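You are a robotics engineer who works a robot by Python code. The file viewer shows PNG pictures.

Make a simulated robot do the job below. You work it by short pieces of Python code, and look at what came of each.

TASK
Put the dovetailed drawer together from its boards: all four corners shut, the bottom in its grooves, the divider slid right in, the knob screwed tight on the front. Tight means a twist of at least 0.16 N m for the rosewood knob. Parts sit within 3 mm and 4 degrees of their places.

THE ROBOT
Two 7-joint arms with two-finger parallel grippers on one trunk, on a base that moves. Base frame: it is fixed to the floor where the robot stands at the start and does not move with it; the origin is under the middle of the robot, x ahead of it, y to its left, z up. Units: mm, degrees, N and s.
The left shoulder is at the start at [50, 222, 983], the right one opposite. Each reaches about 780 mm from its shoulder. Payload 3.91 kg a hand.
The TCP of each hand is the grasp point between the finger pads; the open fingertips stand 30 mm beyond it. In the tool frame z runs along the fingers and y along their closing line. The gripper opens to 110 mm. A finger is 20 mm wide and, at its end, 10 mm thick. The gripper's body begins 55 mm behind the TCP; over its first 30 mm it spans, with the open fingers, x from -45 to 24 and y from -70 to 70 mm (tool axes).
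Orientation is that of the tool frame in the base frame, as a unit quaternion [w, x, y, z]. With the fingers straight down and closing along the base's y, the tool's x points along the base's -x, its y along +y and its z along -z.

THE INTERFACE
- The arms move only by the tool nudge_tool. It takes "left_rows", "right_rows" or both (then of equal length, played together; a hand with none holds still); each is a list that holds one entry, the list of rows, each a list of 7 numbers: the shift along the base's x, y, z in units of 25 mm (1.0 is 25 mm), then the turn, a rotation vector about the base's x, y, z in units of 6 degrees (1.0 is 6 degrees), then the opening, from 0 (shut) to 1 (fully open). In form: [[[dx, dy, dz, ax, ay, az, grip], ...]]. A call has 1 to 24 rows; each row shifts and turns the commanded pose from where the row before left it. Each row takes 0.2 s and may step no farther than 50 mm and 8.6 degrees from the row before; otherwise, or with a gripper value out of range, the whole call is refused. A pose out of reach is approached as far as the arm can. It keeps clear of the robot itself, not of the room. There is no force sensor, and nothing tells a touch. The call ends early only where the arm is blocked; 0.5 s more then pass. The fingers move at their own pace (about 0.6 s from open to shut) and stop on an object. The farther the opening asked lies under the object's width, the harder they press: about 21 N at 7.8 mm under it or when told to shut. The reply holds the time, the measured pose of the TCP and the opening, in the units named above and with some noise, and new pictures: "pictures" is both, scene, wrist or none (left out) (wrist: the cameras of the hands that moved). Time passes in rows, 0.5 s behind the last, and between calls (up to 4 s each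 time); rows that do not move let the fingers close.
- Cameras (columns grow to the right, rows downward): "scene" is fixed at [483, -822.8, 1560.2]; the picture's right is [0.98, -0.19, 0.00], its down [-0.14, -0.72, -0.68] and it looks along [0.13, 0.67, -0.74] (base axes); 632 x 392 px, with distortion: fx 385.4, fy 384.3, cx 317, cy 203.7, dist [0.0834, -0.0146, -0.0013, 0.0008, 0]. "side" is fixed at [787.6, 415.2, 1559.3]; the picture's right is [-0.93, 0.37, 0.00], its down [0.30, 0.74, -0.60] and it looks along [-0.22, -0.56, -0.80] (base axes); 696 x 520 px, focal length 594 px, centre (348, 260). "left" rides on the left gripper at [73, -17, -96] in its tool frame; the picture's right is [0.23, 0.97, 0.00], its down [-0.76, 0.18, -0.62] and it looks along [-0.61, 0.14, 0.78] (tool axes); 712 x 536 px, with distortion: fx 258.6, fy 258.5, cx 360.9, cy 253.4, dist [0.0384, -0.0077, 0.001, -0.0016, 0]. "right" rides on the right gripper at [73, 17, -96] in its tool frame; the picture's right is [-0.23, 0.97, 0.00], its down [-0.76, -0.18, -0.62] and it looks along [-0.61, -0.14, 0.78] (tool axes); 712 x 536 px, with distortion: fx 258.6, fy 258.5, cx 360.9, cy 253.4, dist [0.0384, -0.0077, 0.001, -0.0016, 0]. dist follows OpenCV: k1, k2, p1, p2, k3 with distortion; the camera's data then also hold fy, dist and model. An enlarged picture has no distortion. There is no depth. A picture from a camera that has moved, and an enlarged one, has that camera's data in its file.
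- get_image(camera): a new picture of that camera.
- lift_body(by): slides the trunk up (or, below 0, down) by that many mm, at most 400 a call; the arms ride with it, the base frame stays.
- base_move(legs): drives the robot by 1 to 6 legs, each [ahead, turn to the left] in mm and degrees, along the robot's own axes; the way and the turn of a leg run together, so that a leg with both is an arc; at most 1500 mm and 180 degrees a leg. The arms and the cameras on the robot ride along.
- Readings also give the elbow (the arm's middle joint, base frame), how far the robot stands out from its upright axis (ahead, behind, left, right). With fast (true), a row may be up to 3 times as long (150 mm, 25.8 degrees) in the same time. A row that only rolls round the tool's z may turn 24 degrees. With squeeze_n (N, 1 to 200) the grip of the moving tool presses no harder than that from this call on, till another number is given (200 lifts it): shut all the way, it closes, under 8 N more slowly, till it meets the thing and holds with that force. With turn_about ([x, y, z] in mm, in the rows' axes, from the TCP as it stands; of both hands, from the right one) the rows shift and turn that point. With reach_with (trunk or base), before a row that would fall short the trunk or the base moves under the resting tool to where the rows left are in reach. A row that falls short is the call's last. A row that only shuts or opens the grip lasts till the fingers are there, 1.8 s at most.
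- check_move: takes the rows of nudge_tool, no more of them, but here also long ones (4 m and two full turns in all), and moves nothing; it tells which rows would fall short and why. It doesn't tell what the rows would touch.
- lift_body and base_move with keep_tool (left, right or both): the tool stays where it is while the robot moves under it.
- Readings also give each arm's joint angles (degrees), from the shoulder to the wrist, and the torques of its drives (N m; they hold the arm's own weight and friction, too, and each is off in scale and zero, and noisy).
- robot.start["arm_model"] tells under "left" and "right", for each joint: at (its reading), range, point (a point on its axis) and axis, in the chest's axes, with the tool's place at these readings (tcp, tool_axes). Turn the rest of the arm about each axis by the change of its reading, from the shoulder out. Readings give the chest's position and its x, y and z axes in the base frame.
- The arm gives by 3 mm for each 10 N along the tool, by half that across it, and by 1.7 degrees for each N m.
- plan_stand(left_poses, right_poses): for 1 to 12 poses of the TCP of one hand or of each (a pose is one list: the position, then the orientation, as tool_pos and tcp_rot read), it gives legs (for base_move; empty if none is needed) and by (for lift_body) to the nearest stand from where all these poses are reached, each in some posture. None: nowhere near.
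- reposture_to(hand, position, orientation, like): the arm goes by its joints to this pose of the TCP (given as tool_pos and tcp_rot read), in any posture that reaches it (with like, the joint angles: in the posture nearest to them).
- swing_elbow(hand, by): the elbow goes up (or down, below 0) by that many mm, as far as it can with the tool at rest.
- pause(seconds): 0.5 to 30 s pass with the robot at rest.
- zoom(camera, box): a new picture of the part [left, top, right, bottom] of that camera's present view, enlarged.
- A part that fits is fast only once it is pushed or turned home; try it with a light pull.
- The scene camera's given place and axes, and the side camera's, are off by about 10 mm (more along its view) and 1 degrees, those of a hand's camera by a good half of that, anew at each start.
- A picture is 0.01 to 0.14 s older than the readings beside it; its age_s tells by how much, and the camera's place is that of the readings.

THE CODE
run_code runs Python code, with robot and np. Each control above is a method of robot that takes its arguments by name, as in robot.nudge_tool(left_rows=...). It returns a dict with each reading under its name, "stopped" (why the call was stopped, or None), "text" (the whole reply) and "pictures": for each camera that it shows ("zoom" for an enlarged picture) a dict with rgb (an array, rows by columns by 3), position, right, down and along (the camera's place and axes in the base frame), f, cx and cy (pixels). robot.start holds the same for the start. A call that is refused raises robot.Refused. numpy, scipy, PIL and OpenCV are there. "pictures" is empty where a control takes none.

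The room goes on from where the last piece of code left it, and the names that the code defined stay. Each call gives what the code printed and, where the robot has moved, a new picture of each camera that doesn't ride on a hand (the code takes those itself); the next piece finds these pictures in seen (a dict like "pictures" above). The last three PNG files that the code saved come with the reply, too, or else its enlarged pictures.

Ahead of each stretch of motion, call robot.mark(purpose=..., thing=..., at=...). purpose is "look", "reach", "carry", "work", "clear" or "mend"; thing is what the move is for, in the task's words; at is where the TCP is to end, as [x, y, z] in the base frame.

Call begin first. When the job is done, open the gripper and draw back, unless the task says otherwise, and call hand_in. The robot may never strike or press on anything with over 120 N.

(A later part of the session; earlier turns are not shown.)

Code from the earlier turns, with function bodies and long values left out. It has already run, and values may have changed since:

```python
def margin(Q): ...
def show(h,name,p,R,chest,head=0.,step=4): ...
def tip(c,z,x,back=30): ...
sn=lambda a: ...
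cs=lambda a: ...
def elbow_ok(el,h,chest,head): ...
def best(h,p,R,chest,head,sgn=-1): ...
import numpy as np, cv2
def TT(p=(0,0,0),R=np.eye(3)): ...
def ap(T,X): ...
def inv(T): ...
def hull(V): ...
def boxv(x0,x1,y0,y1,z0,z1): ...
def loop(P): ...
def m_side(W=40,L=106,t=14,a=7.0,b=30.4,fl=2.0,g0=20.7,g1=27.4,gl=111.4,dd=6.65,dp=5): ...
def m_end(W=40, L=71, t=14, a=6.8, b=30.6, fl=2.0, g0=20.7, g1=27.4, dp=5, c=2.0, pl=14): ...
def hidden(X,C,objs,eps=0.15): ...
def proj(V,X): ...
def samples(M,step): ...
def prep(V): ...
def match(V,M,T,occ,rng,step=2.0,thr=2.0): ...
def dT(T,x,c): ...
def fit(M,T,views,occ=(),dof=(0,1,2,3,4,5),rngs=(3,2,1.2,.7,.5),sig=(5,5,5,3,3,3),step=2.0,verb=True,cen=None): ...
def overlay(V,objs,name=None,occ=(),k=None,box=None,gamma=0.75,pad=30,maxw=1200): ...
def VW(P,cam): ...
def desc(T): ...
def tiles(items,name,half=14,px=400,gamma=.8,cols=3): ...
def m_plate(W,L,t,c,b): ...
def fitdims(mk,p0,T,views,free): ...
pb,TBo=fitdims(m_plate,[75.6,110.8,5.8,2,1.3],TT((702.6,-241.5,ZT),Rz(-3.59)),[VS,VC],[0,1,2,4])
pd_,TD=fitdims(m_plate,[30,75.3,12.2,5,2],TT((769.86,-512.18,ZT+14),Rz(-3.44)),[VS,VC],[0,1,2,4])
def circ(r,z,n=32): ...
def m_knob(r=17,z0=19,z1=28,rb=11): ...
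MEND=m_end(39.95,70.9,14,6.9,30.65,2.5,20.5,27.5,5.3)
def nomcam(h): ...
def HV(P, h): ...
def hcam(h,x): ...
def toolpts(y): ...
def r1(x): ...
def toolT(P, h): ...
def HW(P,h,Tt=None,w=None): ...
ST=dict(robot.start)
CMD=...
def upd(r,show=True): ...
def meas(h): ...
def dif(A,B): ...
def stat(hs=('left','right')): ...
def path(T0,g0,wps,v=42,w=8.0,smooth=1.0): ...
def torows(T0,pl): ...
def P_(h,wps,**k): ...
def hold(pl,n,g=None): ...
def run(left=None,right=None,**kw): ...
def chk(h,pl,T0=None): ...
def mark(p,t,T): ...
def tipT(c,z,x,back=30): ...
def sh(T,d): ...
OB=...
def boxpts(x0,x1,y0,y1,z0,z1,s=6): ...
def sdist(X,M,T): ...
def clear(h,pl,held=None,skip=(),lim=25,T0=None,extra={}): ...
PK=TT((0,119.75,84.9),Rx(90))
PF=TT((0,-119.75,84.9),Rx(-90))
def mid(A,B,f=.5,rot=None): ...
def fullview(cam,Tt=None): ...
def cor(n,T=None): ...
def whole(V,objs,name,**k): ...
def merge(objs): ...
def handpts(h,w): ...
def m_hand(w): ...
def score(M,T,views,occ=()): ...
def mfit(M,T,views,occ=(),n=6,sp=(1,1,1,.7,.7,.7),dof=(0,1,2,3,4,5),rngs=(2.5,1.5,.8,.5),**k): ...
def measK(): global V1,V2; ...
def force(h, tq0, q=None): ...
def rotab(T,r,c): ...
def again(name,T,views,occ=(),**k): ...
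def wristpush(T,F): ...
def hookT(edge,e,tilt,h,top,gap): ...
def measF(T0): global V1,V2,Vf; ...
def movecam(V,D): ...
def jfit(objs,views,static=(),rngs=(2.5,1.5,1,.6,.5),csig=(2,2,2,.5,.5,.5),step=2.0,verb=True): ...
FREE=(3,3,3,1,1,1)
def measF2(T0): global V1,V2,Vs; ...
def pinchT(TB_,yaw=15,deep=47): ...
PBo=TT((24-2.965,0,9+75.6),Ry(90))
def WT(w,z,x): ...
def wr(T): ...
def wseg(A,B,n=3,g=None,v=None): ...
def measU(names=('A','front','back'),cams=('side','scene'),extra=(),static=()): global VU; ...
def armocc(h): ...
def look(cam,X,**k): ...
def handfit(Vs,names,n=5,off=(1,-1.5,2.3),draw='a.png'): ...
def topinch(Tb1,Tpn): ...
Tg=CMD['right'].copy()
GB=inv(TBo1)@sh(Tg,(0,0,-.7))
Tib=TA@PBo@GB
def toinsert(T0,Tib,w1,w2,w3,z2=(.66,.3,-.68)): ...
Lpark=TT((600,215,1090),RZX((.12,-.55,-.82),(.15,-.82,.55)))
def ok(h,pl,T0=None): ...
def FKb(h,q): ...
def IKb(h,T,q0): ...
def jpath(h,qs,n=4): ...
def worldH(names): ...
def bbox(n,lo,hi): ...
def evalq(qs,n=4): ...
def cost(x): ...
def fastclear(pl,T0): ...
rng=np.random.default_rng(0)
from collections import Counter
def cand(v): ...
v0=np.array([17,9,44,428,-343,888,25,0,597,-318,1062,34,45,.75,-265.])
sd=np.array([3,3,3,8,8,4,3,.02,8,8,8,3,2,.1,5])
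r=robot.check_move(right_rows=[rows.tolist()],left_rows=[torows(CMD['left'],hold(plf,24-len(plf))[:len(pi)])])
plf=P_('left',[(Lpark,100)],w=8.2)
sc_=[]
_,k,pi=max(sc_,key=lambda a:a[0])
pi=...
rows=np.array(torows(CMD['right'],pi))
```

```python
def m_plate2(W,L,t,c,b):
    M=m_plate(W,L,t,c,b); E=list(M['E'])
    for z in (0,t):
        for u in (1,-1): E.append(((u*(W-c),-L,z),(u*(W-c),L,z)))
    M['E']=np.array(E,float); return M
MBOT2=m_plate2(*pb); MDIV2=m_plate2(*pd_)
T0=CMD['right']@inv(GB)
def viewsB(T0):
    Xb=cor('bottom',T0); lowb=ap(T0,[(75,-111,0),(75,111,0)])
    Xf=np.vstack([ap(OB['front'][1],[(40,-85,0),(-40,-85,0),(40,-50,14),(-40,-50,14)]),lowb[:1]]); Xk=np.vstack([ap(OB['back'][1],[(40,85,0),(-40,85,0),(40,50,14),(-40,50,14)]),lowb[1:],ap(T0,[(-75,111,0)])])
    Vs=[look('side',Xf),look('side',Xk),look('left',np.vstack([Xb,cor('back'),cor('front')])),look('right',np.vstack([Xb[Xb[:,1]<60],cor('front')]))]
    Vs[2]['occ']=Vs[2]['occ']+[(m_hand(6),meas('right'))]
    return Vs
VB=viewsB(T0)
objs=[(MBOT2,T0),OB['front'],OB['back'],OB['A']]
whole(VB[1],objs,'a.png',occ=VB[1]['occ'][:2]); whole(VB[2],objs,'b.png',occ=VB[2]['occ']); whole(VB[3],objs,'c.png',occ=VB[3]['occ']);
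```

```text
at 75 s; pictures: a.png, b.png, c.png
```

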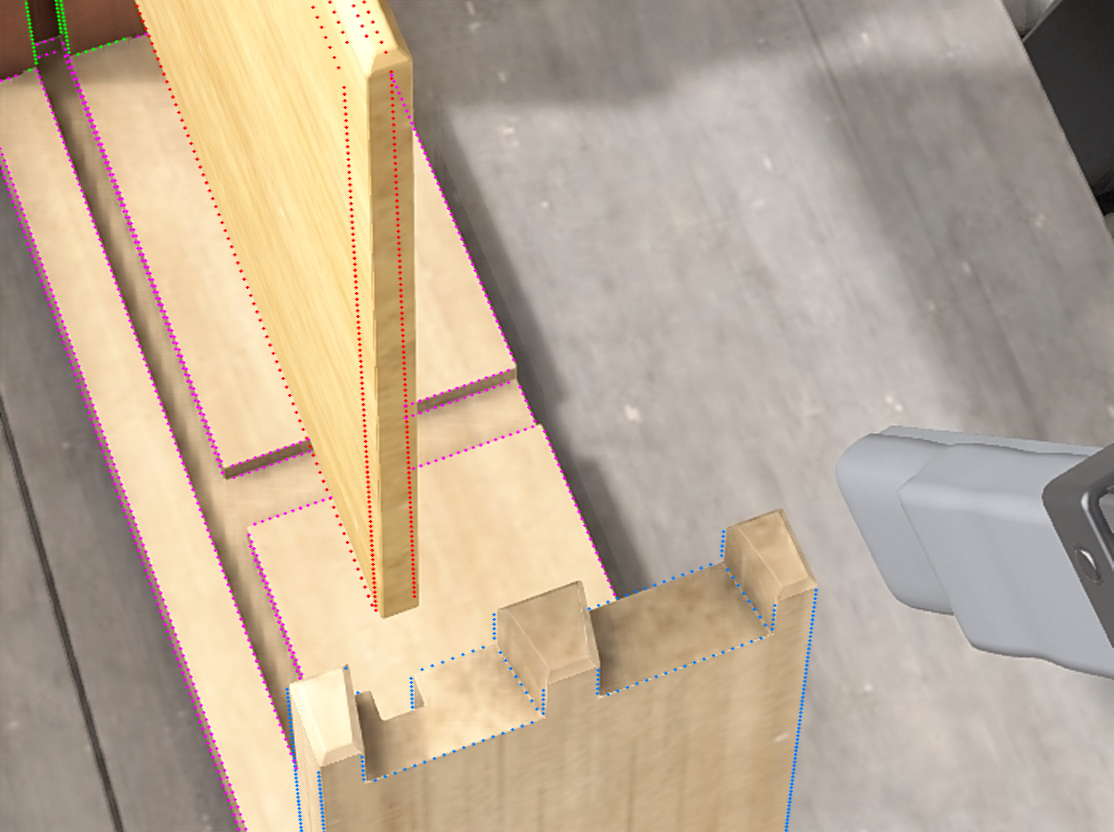

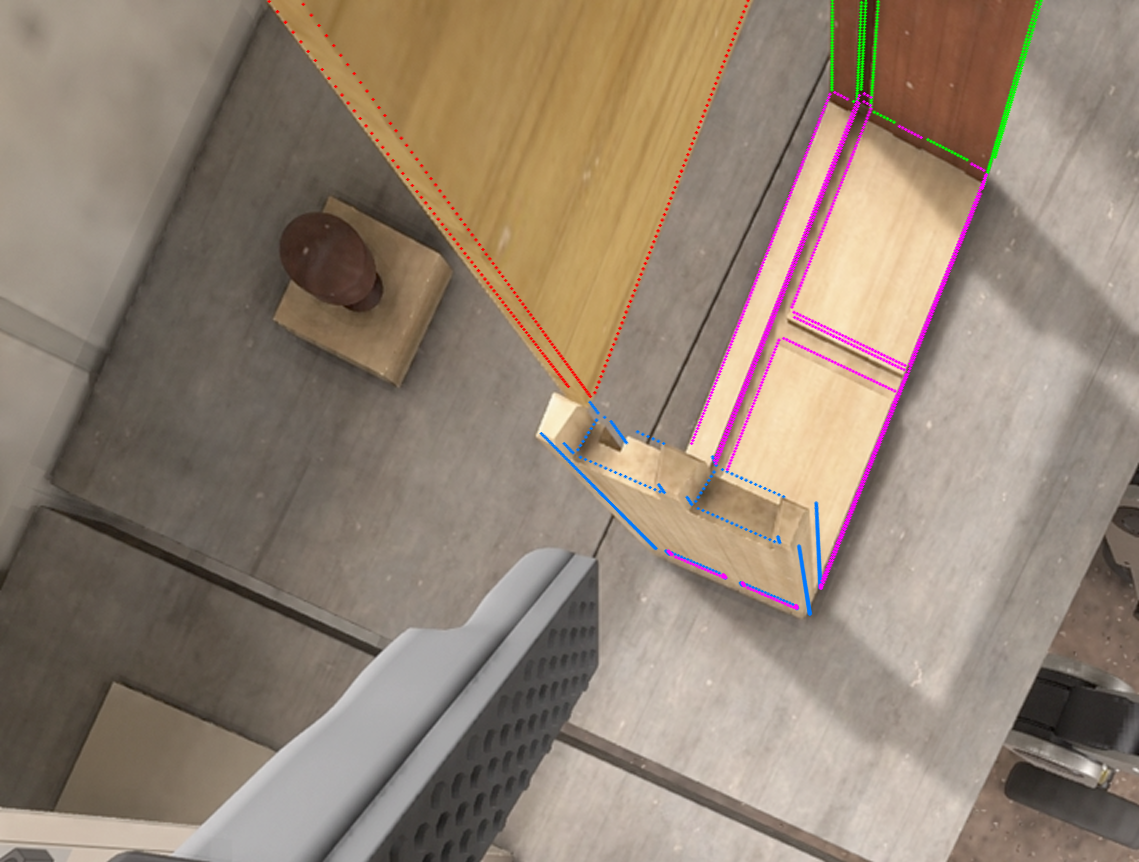

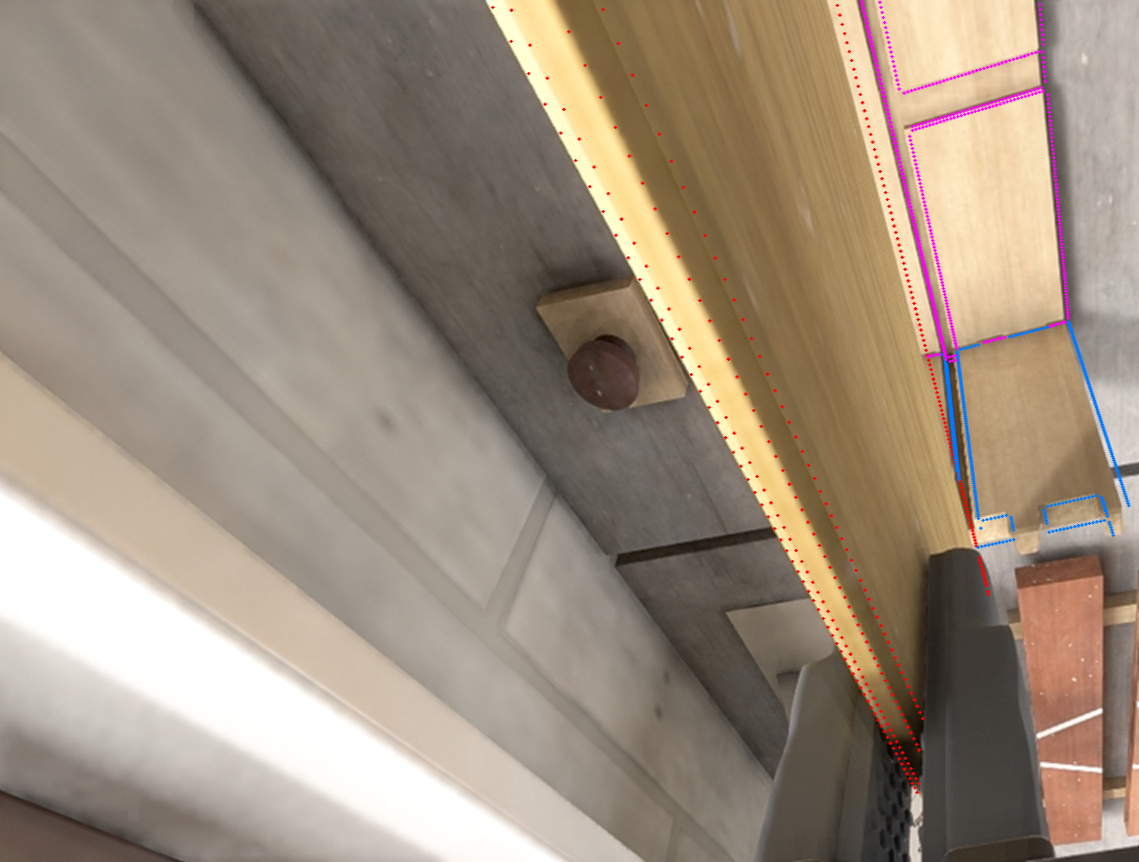

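```python
import inspect
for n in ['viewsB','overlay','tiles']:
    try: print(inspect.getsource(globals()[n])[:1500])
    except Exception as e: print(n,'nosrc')
stat()
best=[]
rng=np.random.default_rng(0)
for i in range(6):
    Tb=dT(T0,np.r_[rng.normal(size=3)*(i>0)*1.0,rng.normal(size=3)*(i>0)*.6],T0[:3,3])
    Ts,Vs,sc=jfit([[MBOT2,Tb,FREE],[OB['front'][0],OB['front'][1],None],[OB['back'][0],OB['back'][1],None],[OB['A'][0],OB['A'][1],None]],VB,verb=False)
    best.append((sc,Ts[0],Vs)); print(round(sc),dif(Ts[0],T0), dif(inv(OB['A'][1])@Ts[0],PBo))
best.sort(key=lambda a:-a[0])
Tbm,Vs=best[0][1],best[0][2]
```

```text
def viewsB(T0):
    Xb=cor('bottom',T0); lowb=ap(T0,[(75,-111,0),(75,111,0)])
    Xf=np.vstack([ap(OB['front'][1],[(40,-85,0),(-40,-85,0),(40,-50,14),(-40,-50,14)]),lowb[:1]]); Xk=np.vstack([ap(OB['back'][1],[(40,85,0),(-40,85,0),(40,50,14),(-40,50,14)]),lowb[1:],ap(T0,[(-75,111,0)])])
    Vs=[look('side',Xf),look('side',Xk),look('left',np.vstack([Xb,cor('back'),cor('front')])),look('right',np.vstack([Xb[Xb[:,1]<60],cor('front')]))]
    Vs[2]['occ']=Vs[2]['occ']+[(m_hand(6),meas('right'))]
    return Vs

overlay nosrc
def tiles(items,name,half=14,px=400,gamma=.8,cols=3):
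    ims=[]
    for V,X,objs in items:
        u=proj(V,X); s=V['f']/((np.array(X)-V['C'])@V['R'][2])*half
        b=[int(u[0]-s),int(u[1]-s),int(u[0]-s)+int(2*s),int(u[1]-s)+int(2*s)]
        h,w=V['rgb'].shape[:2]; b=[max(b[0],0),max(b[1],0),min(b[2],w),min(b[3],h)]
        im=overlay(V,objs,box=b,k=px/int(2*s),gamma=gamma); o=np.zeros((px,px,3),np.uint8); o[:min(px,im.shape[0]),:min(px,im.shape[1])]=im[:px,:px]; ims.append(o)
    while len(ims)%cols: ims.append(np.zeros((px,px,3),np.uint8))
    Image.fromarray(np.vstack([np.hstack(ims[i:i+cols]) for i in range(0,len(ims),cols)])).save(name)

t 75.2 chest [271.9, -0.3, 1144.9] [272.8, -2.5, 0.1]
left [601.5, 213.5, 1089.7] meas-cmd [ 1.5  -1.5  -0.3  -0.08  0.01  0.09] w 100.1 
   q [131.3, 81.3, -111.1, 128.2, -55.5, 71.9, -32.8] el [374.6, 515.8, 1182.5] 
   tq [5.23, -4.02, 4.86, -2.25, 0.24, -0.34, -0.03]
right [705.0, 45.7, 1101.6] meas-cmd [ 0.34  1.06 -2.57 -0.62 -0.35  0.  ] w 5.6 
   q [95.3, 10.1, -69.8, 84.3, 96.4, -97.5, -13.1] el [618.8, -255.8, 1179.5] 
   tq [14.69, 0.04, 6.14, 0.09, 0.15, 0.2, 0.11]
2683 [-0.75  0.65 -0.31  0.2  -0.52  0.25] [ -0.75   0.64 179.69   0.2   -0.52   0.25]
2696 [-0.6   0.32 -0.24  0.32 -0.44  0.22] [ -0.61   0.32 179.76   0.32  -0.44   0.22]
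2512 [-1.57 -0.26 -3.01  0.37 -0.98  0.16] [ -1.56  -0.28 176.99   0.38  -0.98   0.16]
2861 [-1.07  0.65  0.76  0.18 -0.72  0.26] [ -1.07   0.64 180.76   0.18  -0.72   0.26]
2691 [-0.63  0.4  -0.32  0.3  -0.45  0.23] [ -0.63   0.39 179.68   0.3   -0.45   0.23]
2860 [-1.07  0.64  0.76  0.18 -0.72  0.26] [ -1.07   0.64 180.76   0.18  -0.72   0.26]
at 75 s; pictures: none, as the robot has not moved
```

```python
objs=[[MBOT2,Tbm],OB['front'],OB['back'],OB['A']]
Xs=[ap(Tbm,(75.5,-110.85,3)),ap(OB['front'][1],(24,-80,12)),ap(Tbm,(75.5,110.85,3)),ap(OB['back'][1],(24,80,12))]
print(np.round(Xs,1))
tiles([(Vs[0],Xs[0],objs),(Vs[0],Xs[1],objs),(Vs[1],Xs[2],objs),(Vs[1],Xs[3],objs),(Vs[2],Xs[2],objs),(Vs[2],Xs[3],objs)],'a.png',half=20)
whole(Vs[2],objs,'b.png'); whole(Vs[3],objs,'c.png')
```

```text
[[704.2 -65.6 969.1]
 [703.7 -63.5 944.6]
 [704.9 156.1 969.7]
 [705.6 152.5 944.5]]
at 75 s; pictures: a.png, b.png, c.png
```

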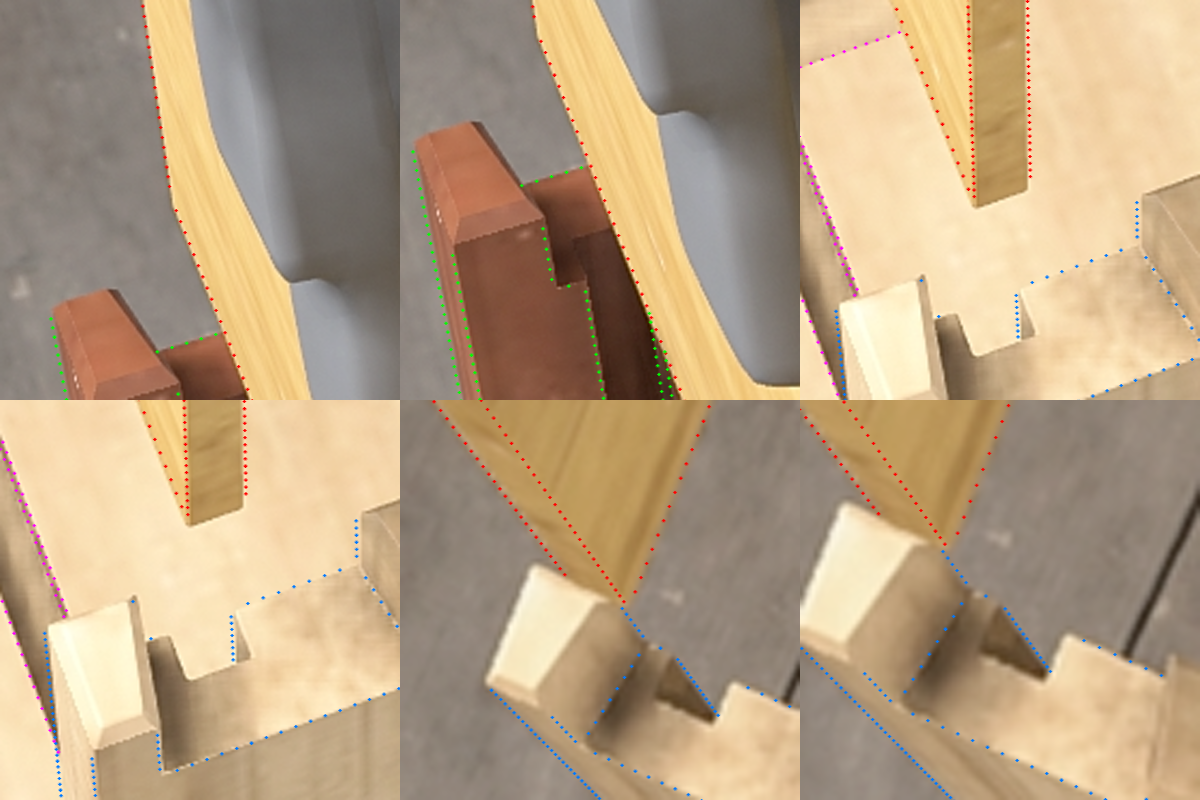

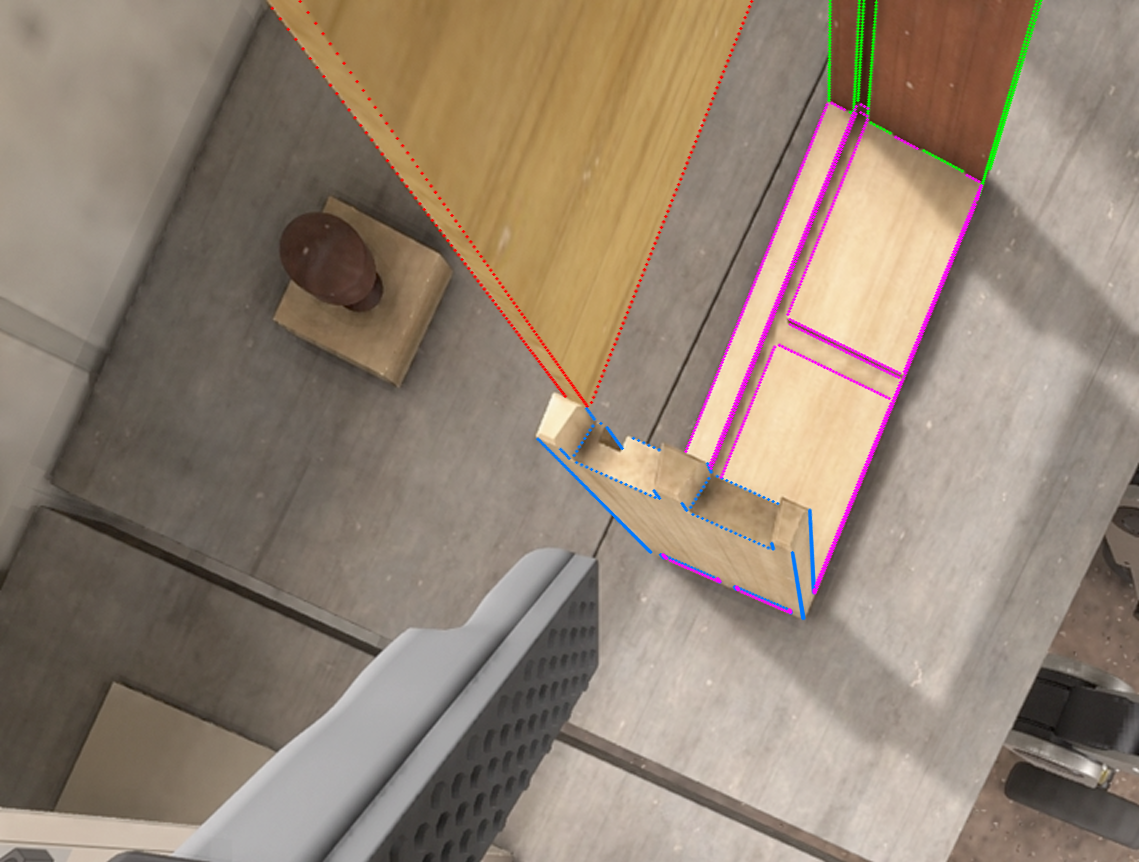

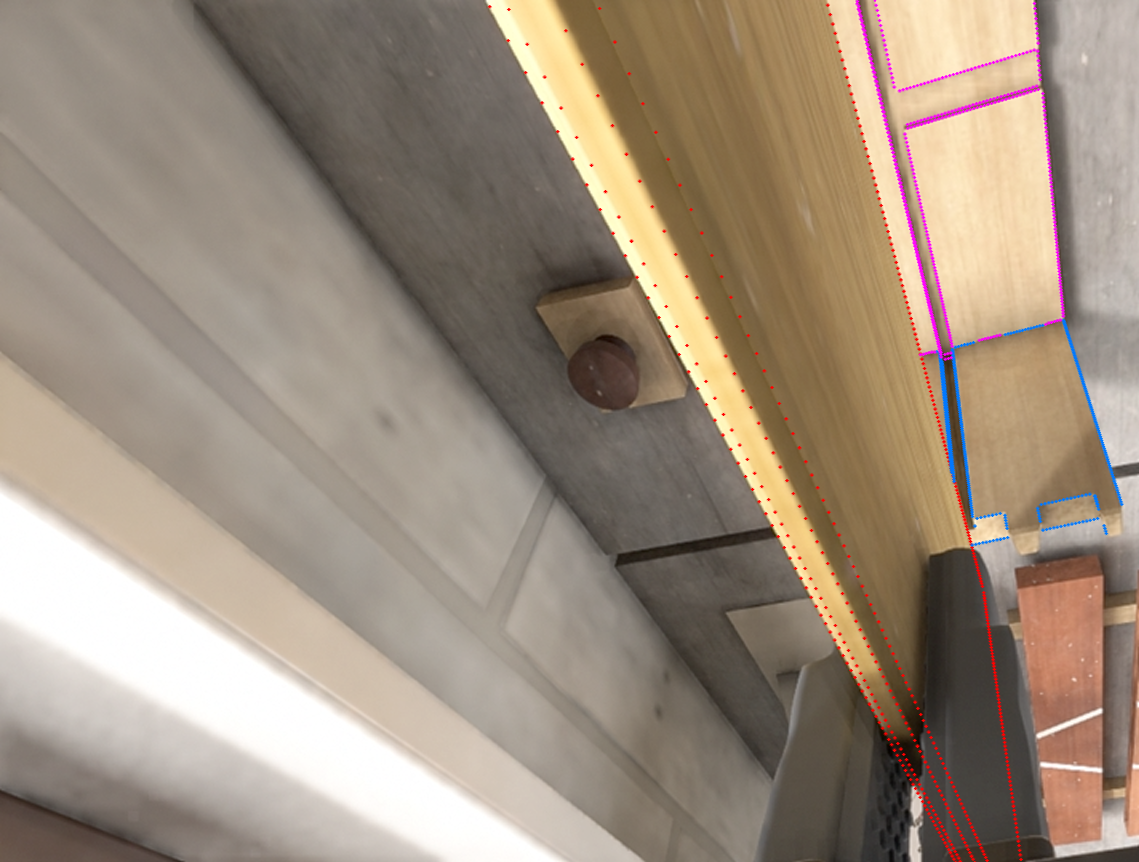

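```python
print(np.round(np.unique(np.array(MBOT2['E']).reshape(-1,3),axis=0),2))
tiles([(Vs[0],Xs[0],[]),(Vs[0],Xs[1],[]),(Vs[1],Xs[2],[]),(Vs[1],Xs[3],[]),(Vs[2],Xs[2],[]),(Vs[2],Xs[3],[])],'a.png',half=12)
print(PBo.round(2), PK.round(2), PF.round(2))
print(np.round(np.unique(np.array(MEND['E']).reshape(-1,3),axis=0),2))
```

```text
[[ -75.53 -109.12    1.74]
 [ -75.53 -109.12    4.18]
 [ -75.53  109.12    1.74]
 [ -75.53  109.12    4.18]
 [ -73.53 -110.87    0.  ]
 [ -73.53 -110.87    5.93]
 [ -73.53  110.87    0.  ]
 [ -73.53  110.87    5.93]
 [  73.53 -110.87    0.  ]
 [  73.53 -110.87    5.93]
 [  73.53  110.87    0.  ]
 [  73.53  110.87    5.93]
 [  75.53 -109.12    1.74]
 [  75.53 -109.12    4.18]
 [  75.53  109.12    1.74]
 [  75.53  109.12    4.18]]
[[ 0.    0.    1.   21.04]
 [ 0.    1.    0.    0.  ]
 [-1.    0.    0.   84.6 ]
 [ 0.    0.    0.    1.  ]] [[  1.     0.     0.     0.  ]
 [  0.     0.    -1.   119.75]
 [  0.     1.     0.    84.9 ]
 [  0.     0.     0.     1.  ]] [[   1.     -0.      0.      0.  ]
 [   0.      0.      1.   -119.75]
 [  -0.     -1.      0.     84.9 ]
 [   0.      0.      0.      1.  ]]
[[-39.95 -82.9    0.  ]
 [-39.95 -82.9   14.  ]
 [-39.95  82.9    0.  ]
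 [-39.95  82.9   14.  ]
 [-33.15 -82.9    0.  ]
 [-33.15 -70.9    0.  ]
 [-33.15  70.9    0.  ]
 [-33.15  82.9    0.  ]
 [-30.65 -82.9   14.  ]
 [-30.65 -70.9   14.  ]
 [-30.65  70.9   14.  ]
 [-30.65  82.9   14.  ]
 [ -6.9  -82.9   14.  ]
 [ -6.9  -70.9   14.  ]
 [ -6.9   70.9   14.  ]
 [ -6.9   82.9   14.  ]
 [ -4.4  -82.9    0.  ]
 [ -4.4  -70.9    0.  ]
 [ -4.4   70.9    0.  ]
 [ -4.4   82.9    0.  ]
 [  4.4  -82.9    0.  ]
 [  4.4  -70.9    0.  ]
 [  4.4   70.9    0.  ]
 [  4.4   82.9    0.  ]
 [  6.9  -82.9   14.  ]
 [  6.9  -70.9   14.  ]
 [  6.9   70.9   14.  ]
 [  6.9   82.9   14.  ]
 [ 20.5  -70.9    8.7 ]
 [ 20.5  -70.9   14.  ]
 [ 20.5   70.9    8.7 ]
 [ 20.5   70.9   14.  ]
 [ 27.5  -70.9    8.7 ]
 [ 27.5  -70.9   14.  ]
 [ 27.5   70.9    8.7 ]
 [ 27.5   70.9   14.  ]
 [ 30.65 -82.9   14.  ]
 [ 30.65 -70.9   14.  ]
 [ 30.65  70.9   14.  ]
 [ 30.65  82.9   14.  ]
 [ 33.15 -82.9    0.  ]
 [ 33.15 -70.9    0.  ]
 [ 33.15  70.9    0.  ]
 [ 33.15  82.9    0.  ]
 [ 39.95 -82.9    0.  ]
 [ 39.95 -82.9   14.  ]
 [ 39.95  82.9    0.  ]
 [ 39.95  82.9   14.  ]]
at 75 s; pictures: a.png
```

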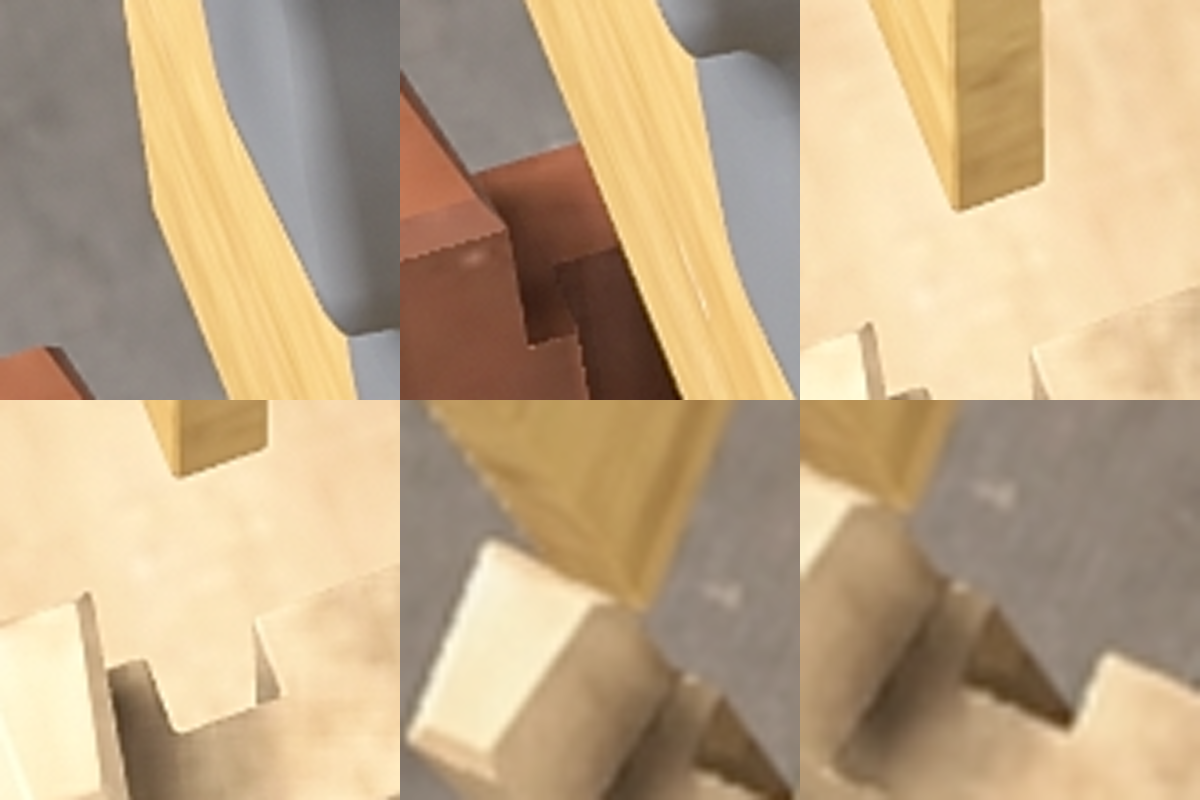

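```python
GB=inv(Tbm)@CMD['right']
Tib=OB['A'][1]@PBo@GB
W1=sh(Tib,(0,0,149.5))
print(dif(W1,CMD['right']))
pl=P_('right',[(W1,0,12,2)])
print(len(pl),ok('right',pl))
mark('carry','bottom',Tib)
run(right=pl); stat(('right',))
T0=CMD['right']@inv(GB); VB=viewsB(T0)
def fitB(T0,VB,n=5):
    best=[]; rng=np.random.default_rng(0)
    for i in range(n):
        Tb=dT(T0,np.r_[rng.normal(size=3)*(i>0)*1.0,rng.normal(size=3)*(i>0)*.5],T0[:3,3])
        Ts,Vs,sc=jfit([[MBOT2,Tb,FREE],[OB['front'][0],OB['front'][1],None],[OB['back'][0],OB['back'][1],None],[OB['A'][0],OB['A'][1],None]],VB,verb=False)
        best.append((sc,Ts[0],Vs)); Ab=inv(OB['A'][1])@Ts[0]; print(round(sc),dif(Ab,PBo),'corners',(ap(Ab,[(75.5,-111,3),(75.5,111,3)])-ap(PBo,[(75.5,-111,3),(75.5,111,3)])).round(2).tolist())
    best.sort(key=lambda a:-a[0]); return best[0][1],best[0][2]
Tbm,Vs=fitB(T0,VB)
objs=[[MBOT2,Tbm],OB['front'],OB['back'],OB['A']]
Xs=[ap(Tbm,(75.5,-110.85,3)),ap(Tbm,(75.5,110.85,3))]
tiles([(Vs[0],Xs[0],objs),(Vs[1],Xs[1],objs),(Vs[2],Xs[1],objs),(Vs[0],Xs[0],[]),(Vs[1],Xs[1],[]),(Vs[2],Xs[1],[])],'a.png',half=16)
```

```text
[  1.81  -0.48 -31.31  -0.18   0.72  -0.26]
5 ok
t 76.7 chest [272.0, -0.1, 1144.9] [272.8, -2.4, 0.1]
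right [707.7, 46.0, 1070.6] meas-cmd [ 1.23  1.85 -2.25 -0.36 -0.5   0.34] w 5.6 
   q [91.7, 11.1, -71.3, 86.0, 94.1, -95.1, -13.5] el [620.0, -257.8, 1160.8] 
   tq [14.73, 0.67, 5.93, 0.35, 0.05, 0.27, 0.13]
3002 [  0.94  -0.09 148.77   0.28   0.09   0.22] corners [[1.25, 0.29, 148.21], [0.39, 0.29, 149.31]]
3002 [  0.94  -0.09 148.76   0.28   0.09   0.22] corners [[1.25, 0.29, 148.21], [0.39, 0.29, 149.31]]
2317 [ -2.63  -1.61 149.19  -1.32   0.53  -1.33] corners [[-5.91, -3.35, 151.75], [-0.79, -3.47, 146.63]]
3002 [  0.94  -0.09 148.77   0.29   0.09   0.22] corners [[1.26, 0.3, 148.21], [0.39, 0.29, 149.32]]
3002 [  0.94  -0.09 148.76   0.28   0.09   0.22] corners [[1.25, 0.29, 148.21], [0.39, 0.29, 149.31]]
at 77 s; pictures: scene, side, a.png
```

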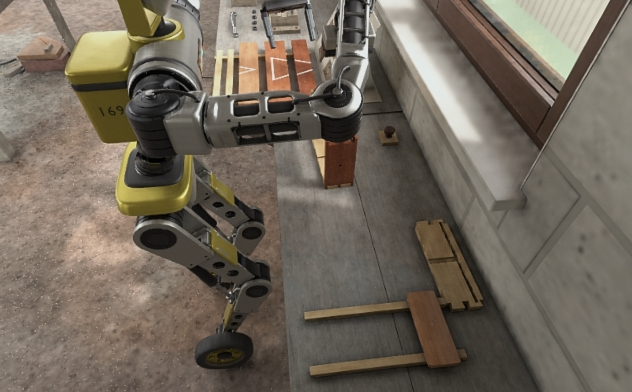

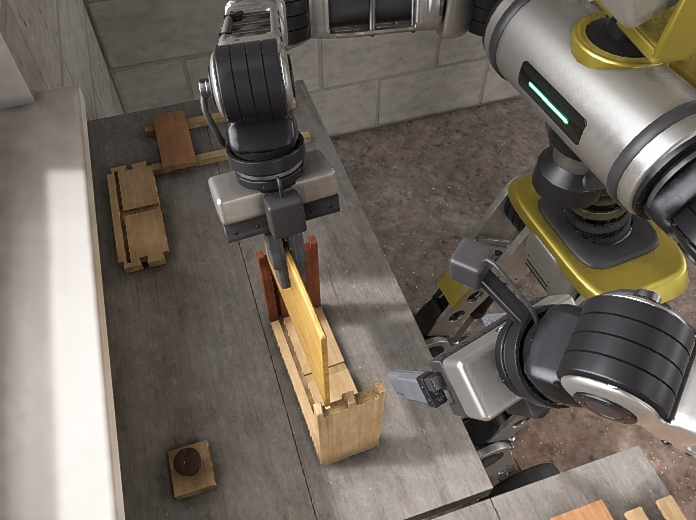

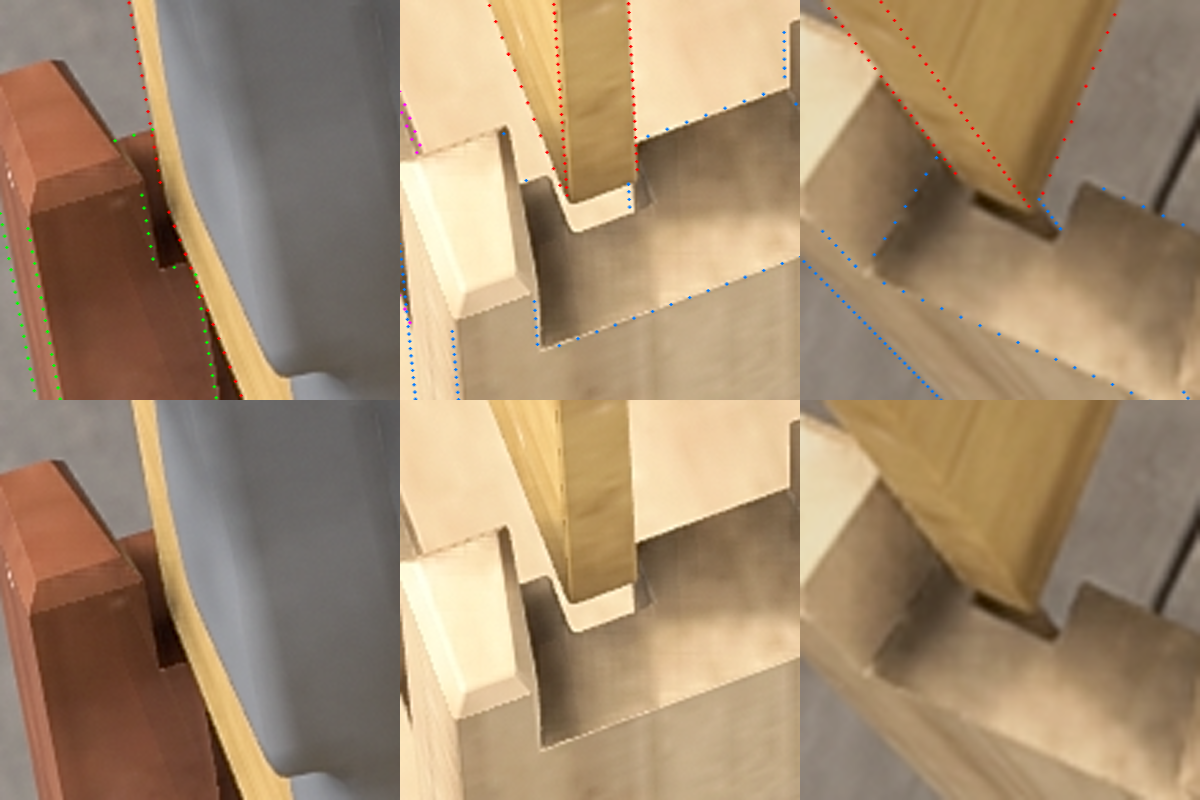

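```python
GB=inv(Tbm)@CMD['right']
Tib=OB['A'][1]@PBo@GB
tq0=np.array(ST['right_joint torques'])
pl=P_('right',[(sh(Tib,(0,0,147)),0,3,1),(sh(Tib,(0,0,140)),0,4,1),(sh(Tib,(0,0,122)),0,9,1)],smooth=.6)
print(len(pl),ok('right',pl))
run(right=pl); stat(('right',)); print(force('right',tq0))
T0=CMD['right']@inv(GB); VB=viewsB(T0)
Tbm,Vs=fitB(T0,VB,3)
objs=[[MBOT2,Tbm],OB['front'],OB['back'],OB['A']]
Xs=[ap(OB['front'][1],(24,-71,12)),ap(OB['back'][1],(24,71,12))]
tiles([(Vs[0],Xs[0],objs),(Vs[1],Xs[1],objs),(Vs[2],Xs[1],objs),(Vs[0],Xs[0],[]),(Vs[1],Xs[1],[]),(Vs[2],Xs[1],[])],'a.png',half=22)
```

```text
6 ok
t 78.3 chest [272.0, -0.1, 1144.9] [272.8, -2.4, 0.1]
right [704.5, 43.9, 1044.0] meas-cmd [-0.93 -0.64 -2.1  -0.64 -0.42  0.08] w 5.6 
   q [89.0, 11.7, -73.0, 87.7, 91.8, -93.3, -12.8] el [618.3, -263.0, 1146.5] 
   tq [14.91, 0.24, 6.04, 0.23, 0.09, 0.2, 0.16]
[ 0.72  1.48  0.89 -0.37  0.2   0.02]
2913 [  0.08  -0.7  122.42  -0.17   0.17  -0.22] corners [[-0.56, -0.94, 122.74], [0.29, -0.94, 122.08]]
2912 [  0.08  -0.7  122.42  -0.17   0.17  -0.22] corners [[-0.56, -0.94, 122.75], [0.29, -0.94, 122.07]]
2476 [ -2.1   -0.59 119.55  -0.32  -0.07  -1.38] corners [[-4.69, -1.05, 120.17], [0.67, -1.11, 118.94]]
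at 78 s; pictures: scene, side, a.png
```

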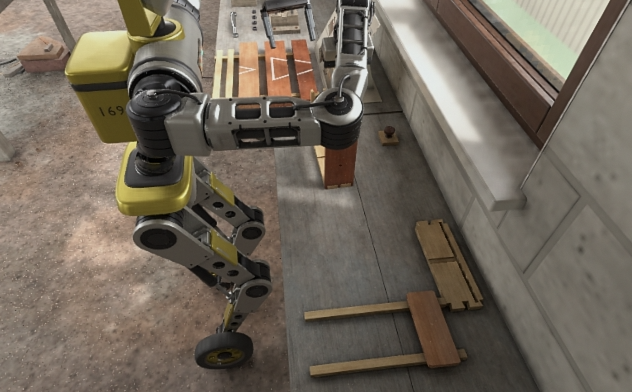

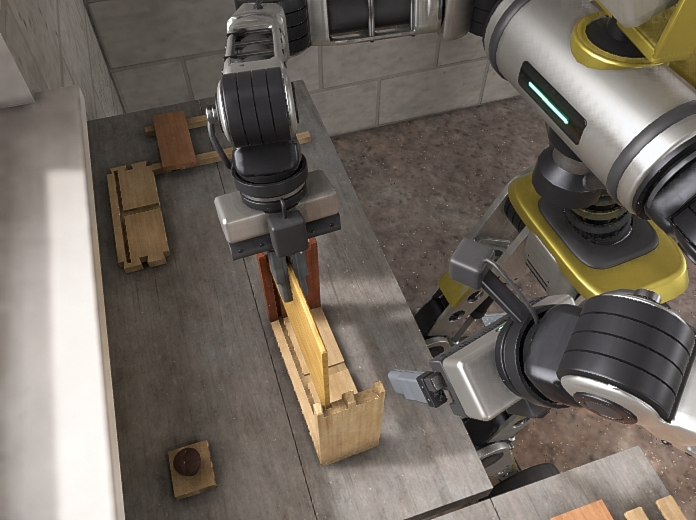

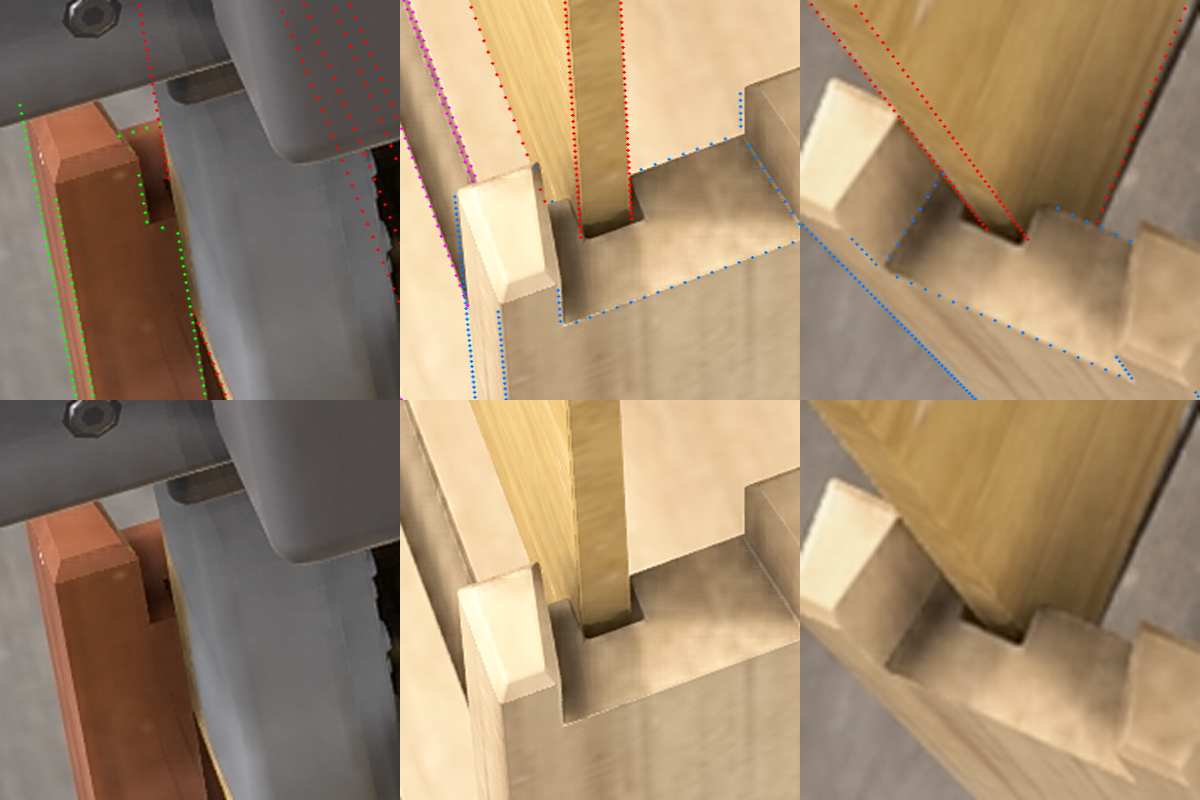

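```python
Tib2=sh(Tib,(0.2,0.6,0))
pl=P_('right',[(sh(Tib2,(0,0,100)),0,14,1),(sh(Tib2,(0,0,14)),0,22,1),(sh(Tib2,(0,0,0)),0,5,1)],smooth=.8)
print(len(pl),ok('right',pl)); clear('right',pl,skip=('bottom',))
run(right=pl); stat(('right',)); print(force('right',tq0))
T0=CMD['right']@inv(GB)
def viewsB2(T0):
    Xk=np.vstack([cor('back'),ap(T0,[(75,111,0),(-75,111,0),(-75,0,0)])])
    Vs=[look('side',np.vstack([cor('back'),cor('front'),cor('A')])),look('side',Xk),look('left',np.vstack([cor('back'),cor('front')])),look('scene',np.vstack([cor('back'),cor('front')]))]
    Vs[2]['occ']=Vs[2]['occ']+[(m_hand(6),meas('right'))]
    return Vs
VB=viewsB2(T0)
Tbm,Vs=fitB(T0,VB,3)
objs=[[MBOT2,Tbm],OB['front'],OB['back'],OB['A']]
whole(Vs[0],objs,'a.png'); whole(Vs[2],objs,'b.png')
```

```text
10 ok
clear right 10 []
t 80.6 chest [271.4, -0.1, 1153.5] [272.8, -2.5, 0.1]
right [707.6, 45.0, 923.6] meas-cmd [ 1.97 -0.14 -0.5  -0.41 -0.33  0.01] w 5.6 
   q [76.4, 13.5, -81.5, 88.9, 80.6, -81.4, -15.2] el [608.4, -273.1, 1086.1] 
   tq [14.37, -0.58, 5.19, 1.01, 0.0, -0.11, 0.14]
[-2.15  2.24 -0.51 -0.76 -0.34 -0.09]
987 [ 0.96  4.7   2.51  1.12  0.75 -0.18] corners [[-0.38, 6.19, 0.32], [0.32, 6.14, 4.65]]
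992 [ 0.91  5.81  2.08  0.78  0.75 -0.14] corners [[-0.36, 6.84, 0.56], [0.19, 6.81, 3.56]]
704 [-0.58  2.77  1.77  0.06 -0.52 -0.44] corners [[-0.75, 2.82, 1.69], [0.96, 2.82, 1.91]]
at 81 s; pictures: scene, side, a.png, b.png
```

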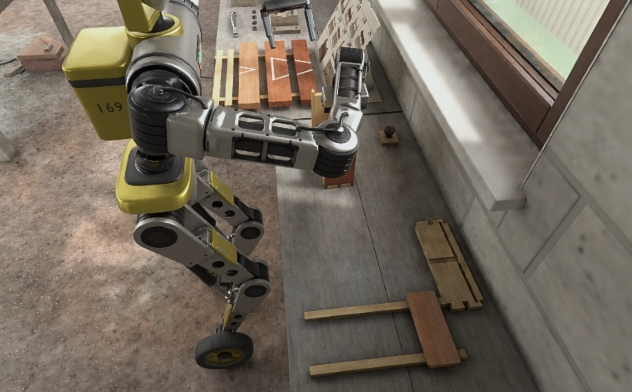

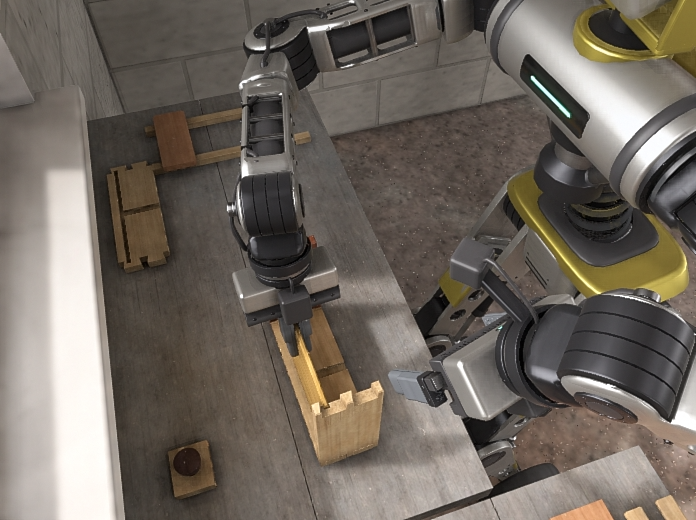

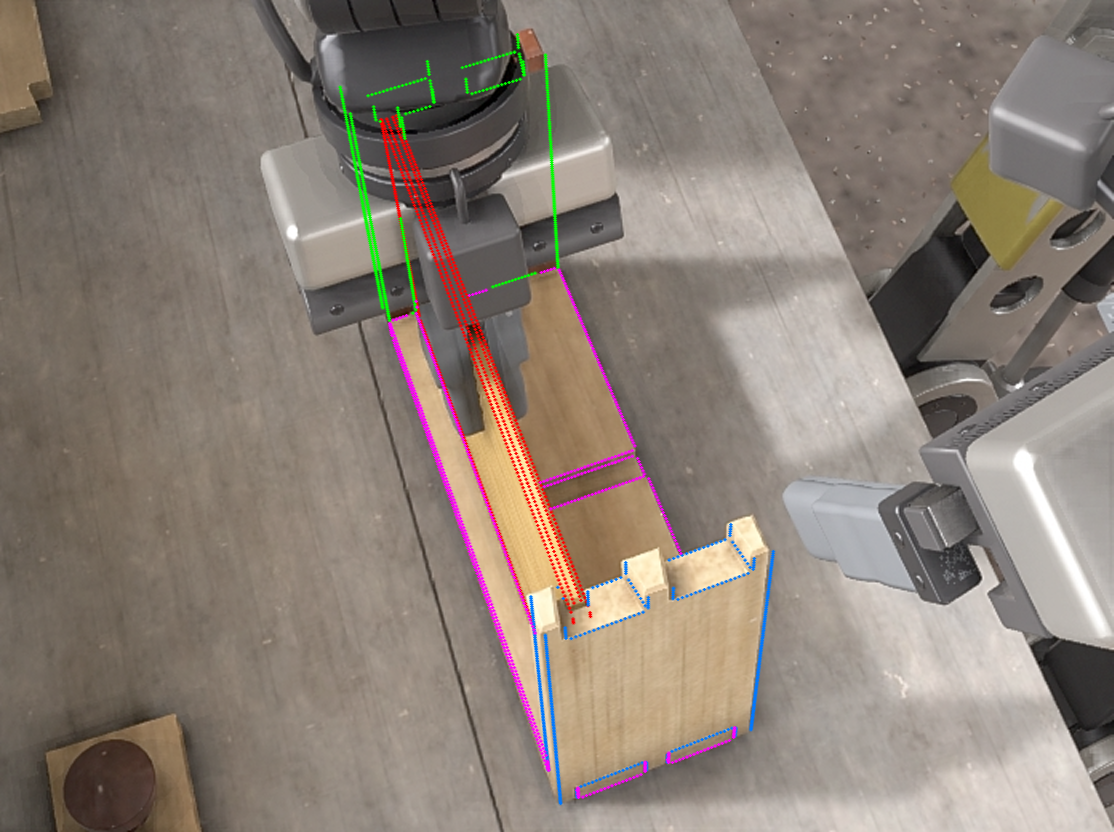

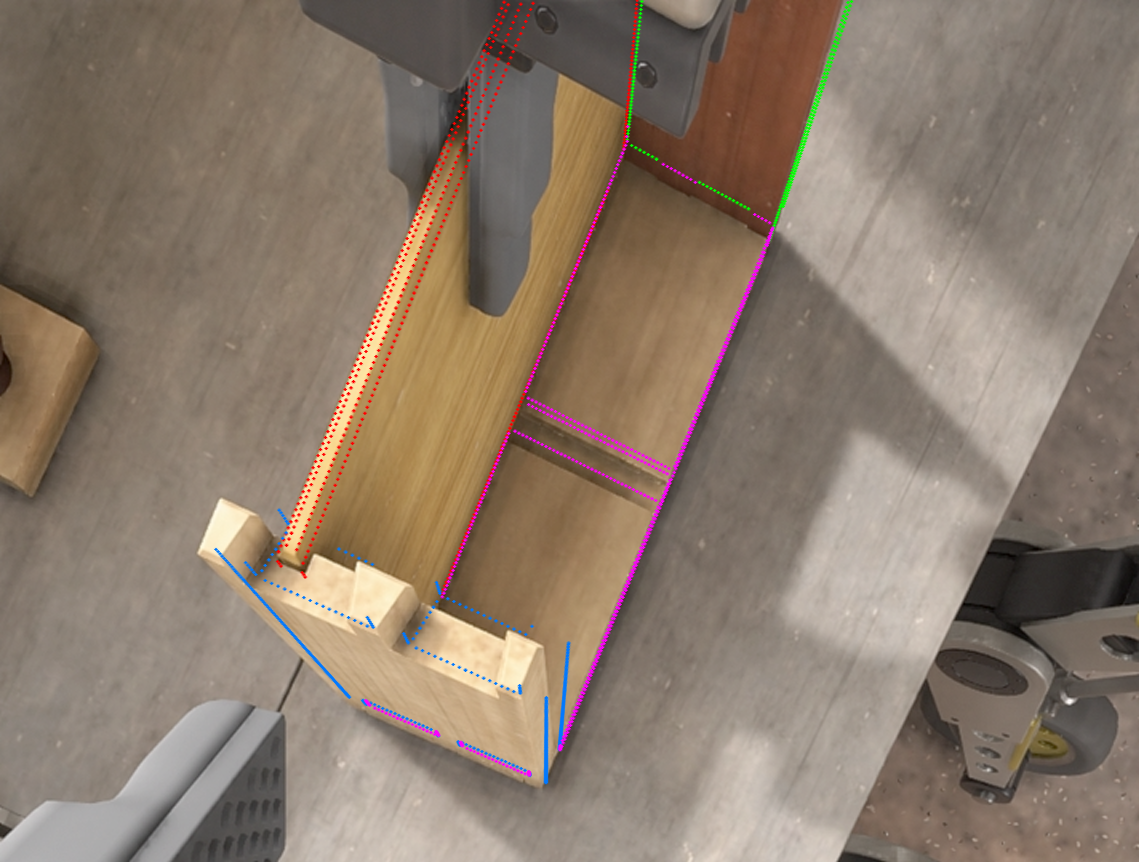

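```python
stat(('left',))
VL=VB[2]
M=merge([OB[k] for k in ('A','front','back')]); Tt=VL['Tt']; out=[]; rng=np.random.default_rng(1)
VLo=dict(VL); VLo['occ']=VL['occ']+[(MBOT2,OB['A'][1]@PBo)]
for i in range(10):
    D0=TT(rng.normal(size=3)*3*(i>0))
    D=fit(M,D0,[VLo],cen=Tt[:3,3],rngs=(4,2.5,1.5,1,.6),sig=(4,4,4,.5,.5,.5),verb=False); out.append((score(M,D,[VLo]),D))
out.sort(key=lambda a:-a[0]); print([(round(float(s),2),dif(inv(D)@Tt,Tt).tolist()) for s,D in out[:4]])
DL=out[0][1]; VL2=movecam(VL,inv(DL))
T0n=OB['A'][1]@PBo
for dz in (0,2):
    Ts,Vs,sc=jfit([[MBOT2,sh(T0n,(0,0,dz)),(1,.5,3,.3,.3,.3)],[OB['front'][0],OB['front'][1],None],[OB['back'][0],OB['back'][1],None],[OB['A'][0],OB['A'][1],None]],[VB[0],VB[1],VL2],rngs=(1.5,1,.6,.5),csig=(.7,.7,.7,.2,.2,.2))
    print(dif(inv(OB['A'][1])@Ts[0],PBo))
objs=[[MBOT2,Ts[0]],OB['front'],OB['back'],OB['A']]
Xs=ap(OB['back'][1],(24,71,12))
tiles([(Vs[1],Xs,objs),(Vs[2],Xs,objs),(Vs[2],ap(OB['A'][1],(20,0,14)),objs),(Vs[1],Xs,[]),(Vs[2],Xs,[]),(Vs[2],ap(OB['A'][1],(20,0,14)),[])],'a.png',half=16)
whole(Vs[2],objs,'b.png')
```

```text
t 80.6 chest [271.4, -0.1, 1153.5] [272.8, -2.5, 0.1]
left [601.3, 213.5, 1089.5] meas-cmd [ 1.3  -1.5  -0.5  -0.01  0.09  0.07] w 100.1 
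   q [131.5, 81.7, -112.9, 128.9, -56.5, 70.8, -33.3] el [373.3, 515.0, 1190.4] 
   tq [5.6, -4.12, 4.79, -2.17, 0.28, -0.34, -0.04]
[(0.5, [-4.05, -1.15, 2.43, -0.49, -0.04, 0.68]), (0.5, [-4.05, -1.15, 2.43, -0.49, -0.04, 0.68]), (0.4, [2.62, -1.16, 1.83, -0.52, 0.91, 0.35]), (0.39, [2.93, -1.07, 1.67, -0.55, 0.96, 0.34])]
jfit score 1185 med 0.185 [('side', 0, 192), ('side', 0, 191), ('left', 0, 497), ('left', 1, 146), ('left', 2, 562), ('left', 3, 695)]
   d [-0.07 -0.08  2.58 -0.2  -0.21  0.07] sd [0.08 0.53 0.35 0.26 0.05 0.08]
   d [ 0.24 -0.05 -0.21 -0.01  0.06  0.01] sd [0.19 0.13 0.38 0.04 0.04 0.02]
[-0.07 -0.08  2.57 -0.19 -0.21  0.07]
jfit score 1187 med 0.185 [('side', 0, 193), ('side', 0, 192), ('left', 0, 498), ('left', 1, 146), ('left', 2, 562), ('left', 3, 695)]
   d [-0.07 -0.08  0.59 -0.2  -0.21  0.07] sd [0.08 0.53 0.35 0.26 0.05 0.08]
   d [ 0.24 -0.04 -0.2  -0.01  0.06  0.01] sd [0.19 0.13 0.38 0.04 0.04 0.02]
[-0.07 -0.08  2.58 -0.2  -0.21  0.07]
at 81 s; pictures: a.png, b.png
```

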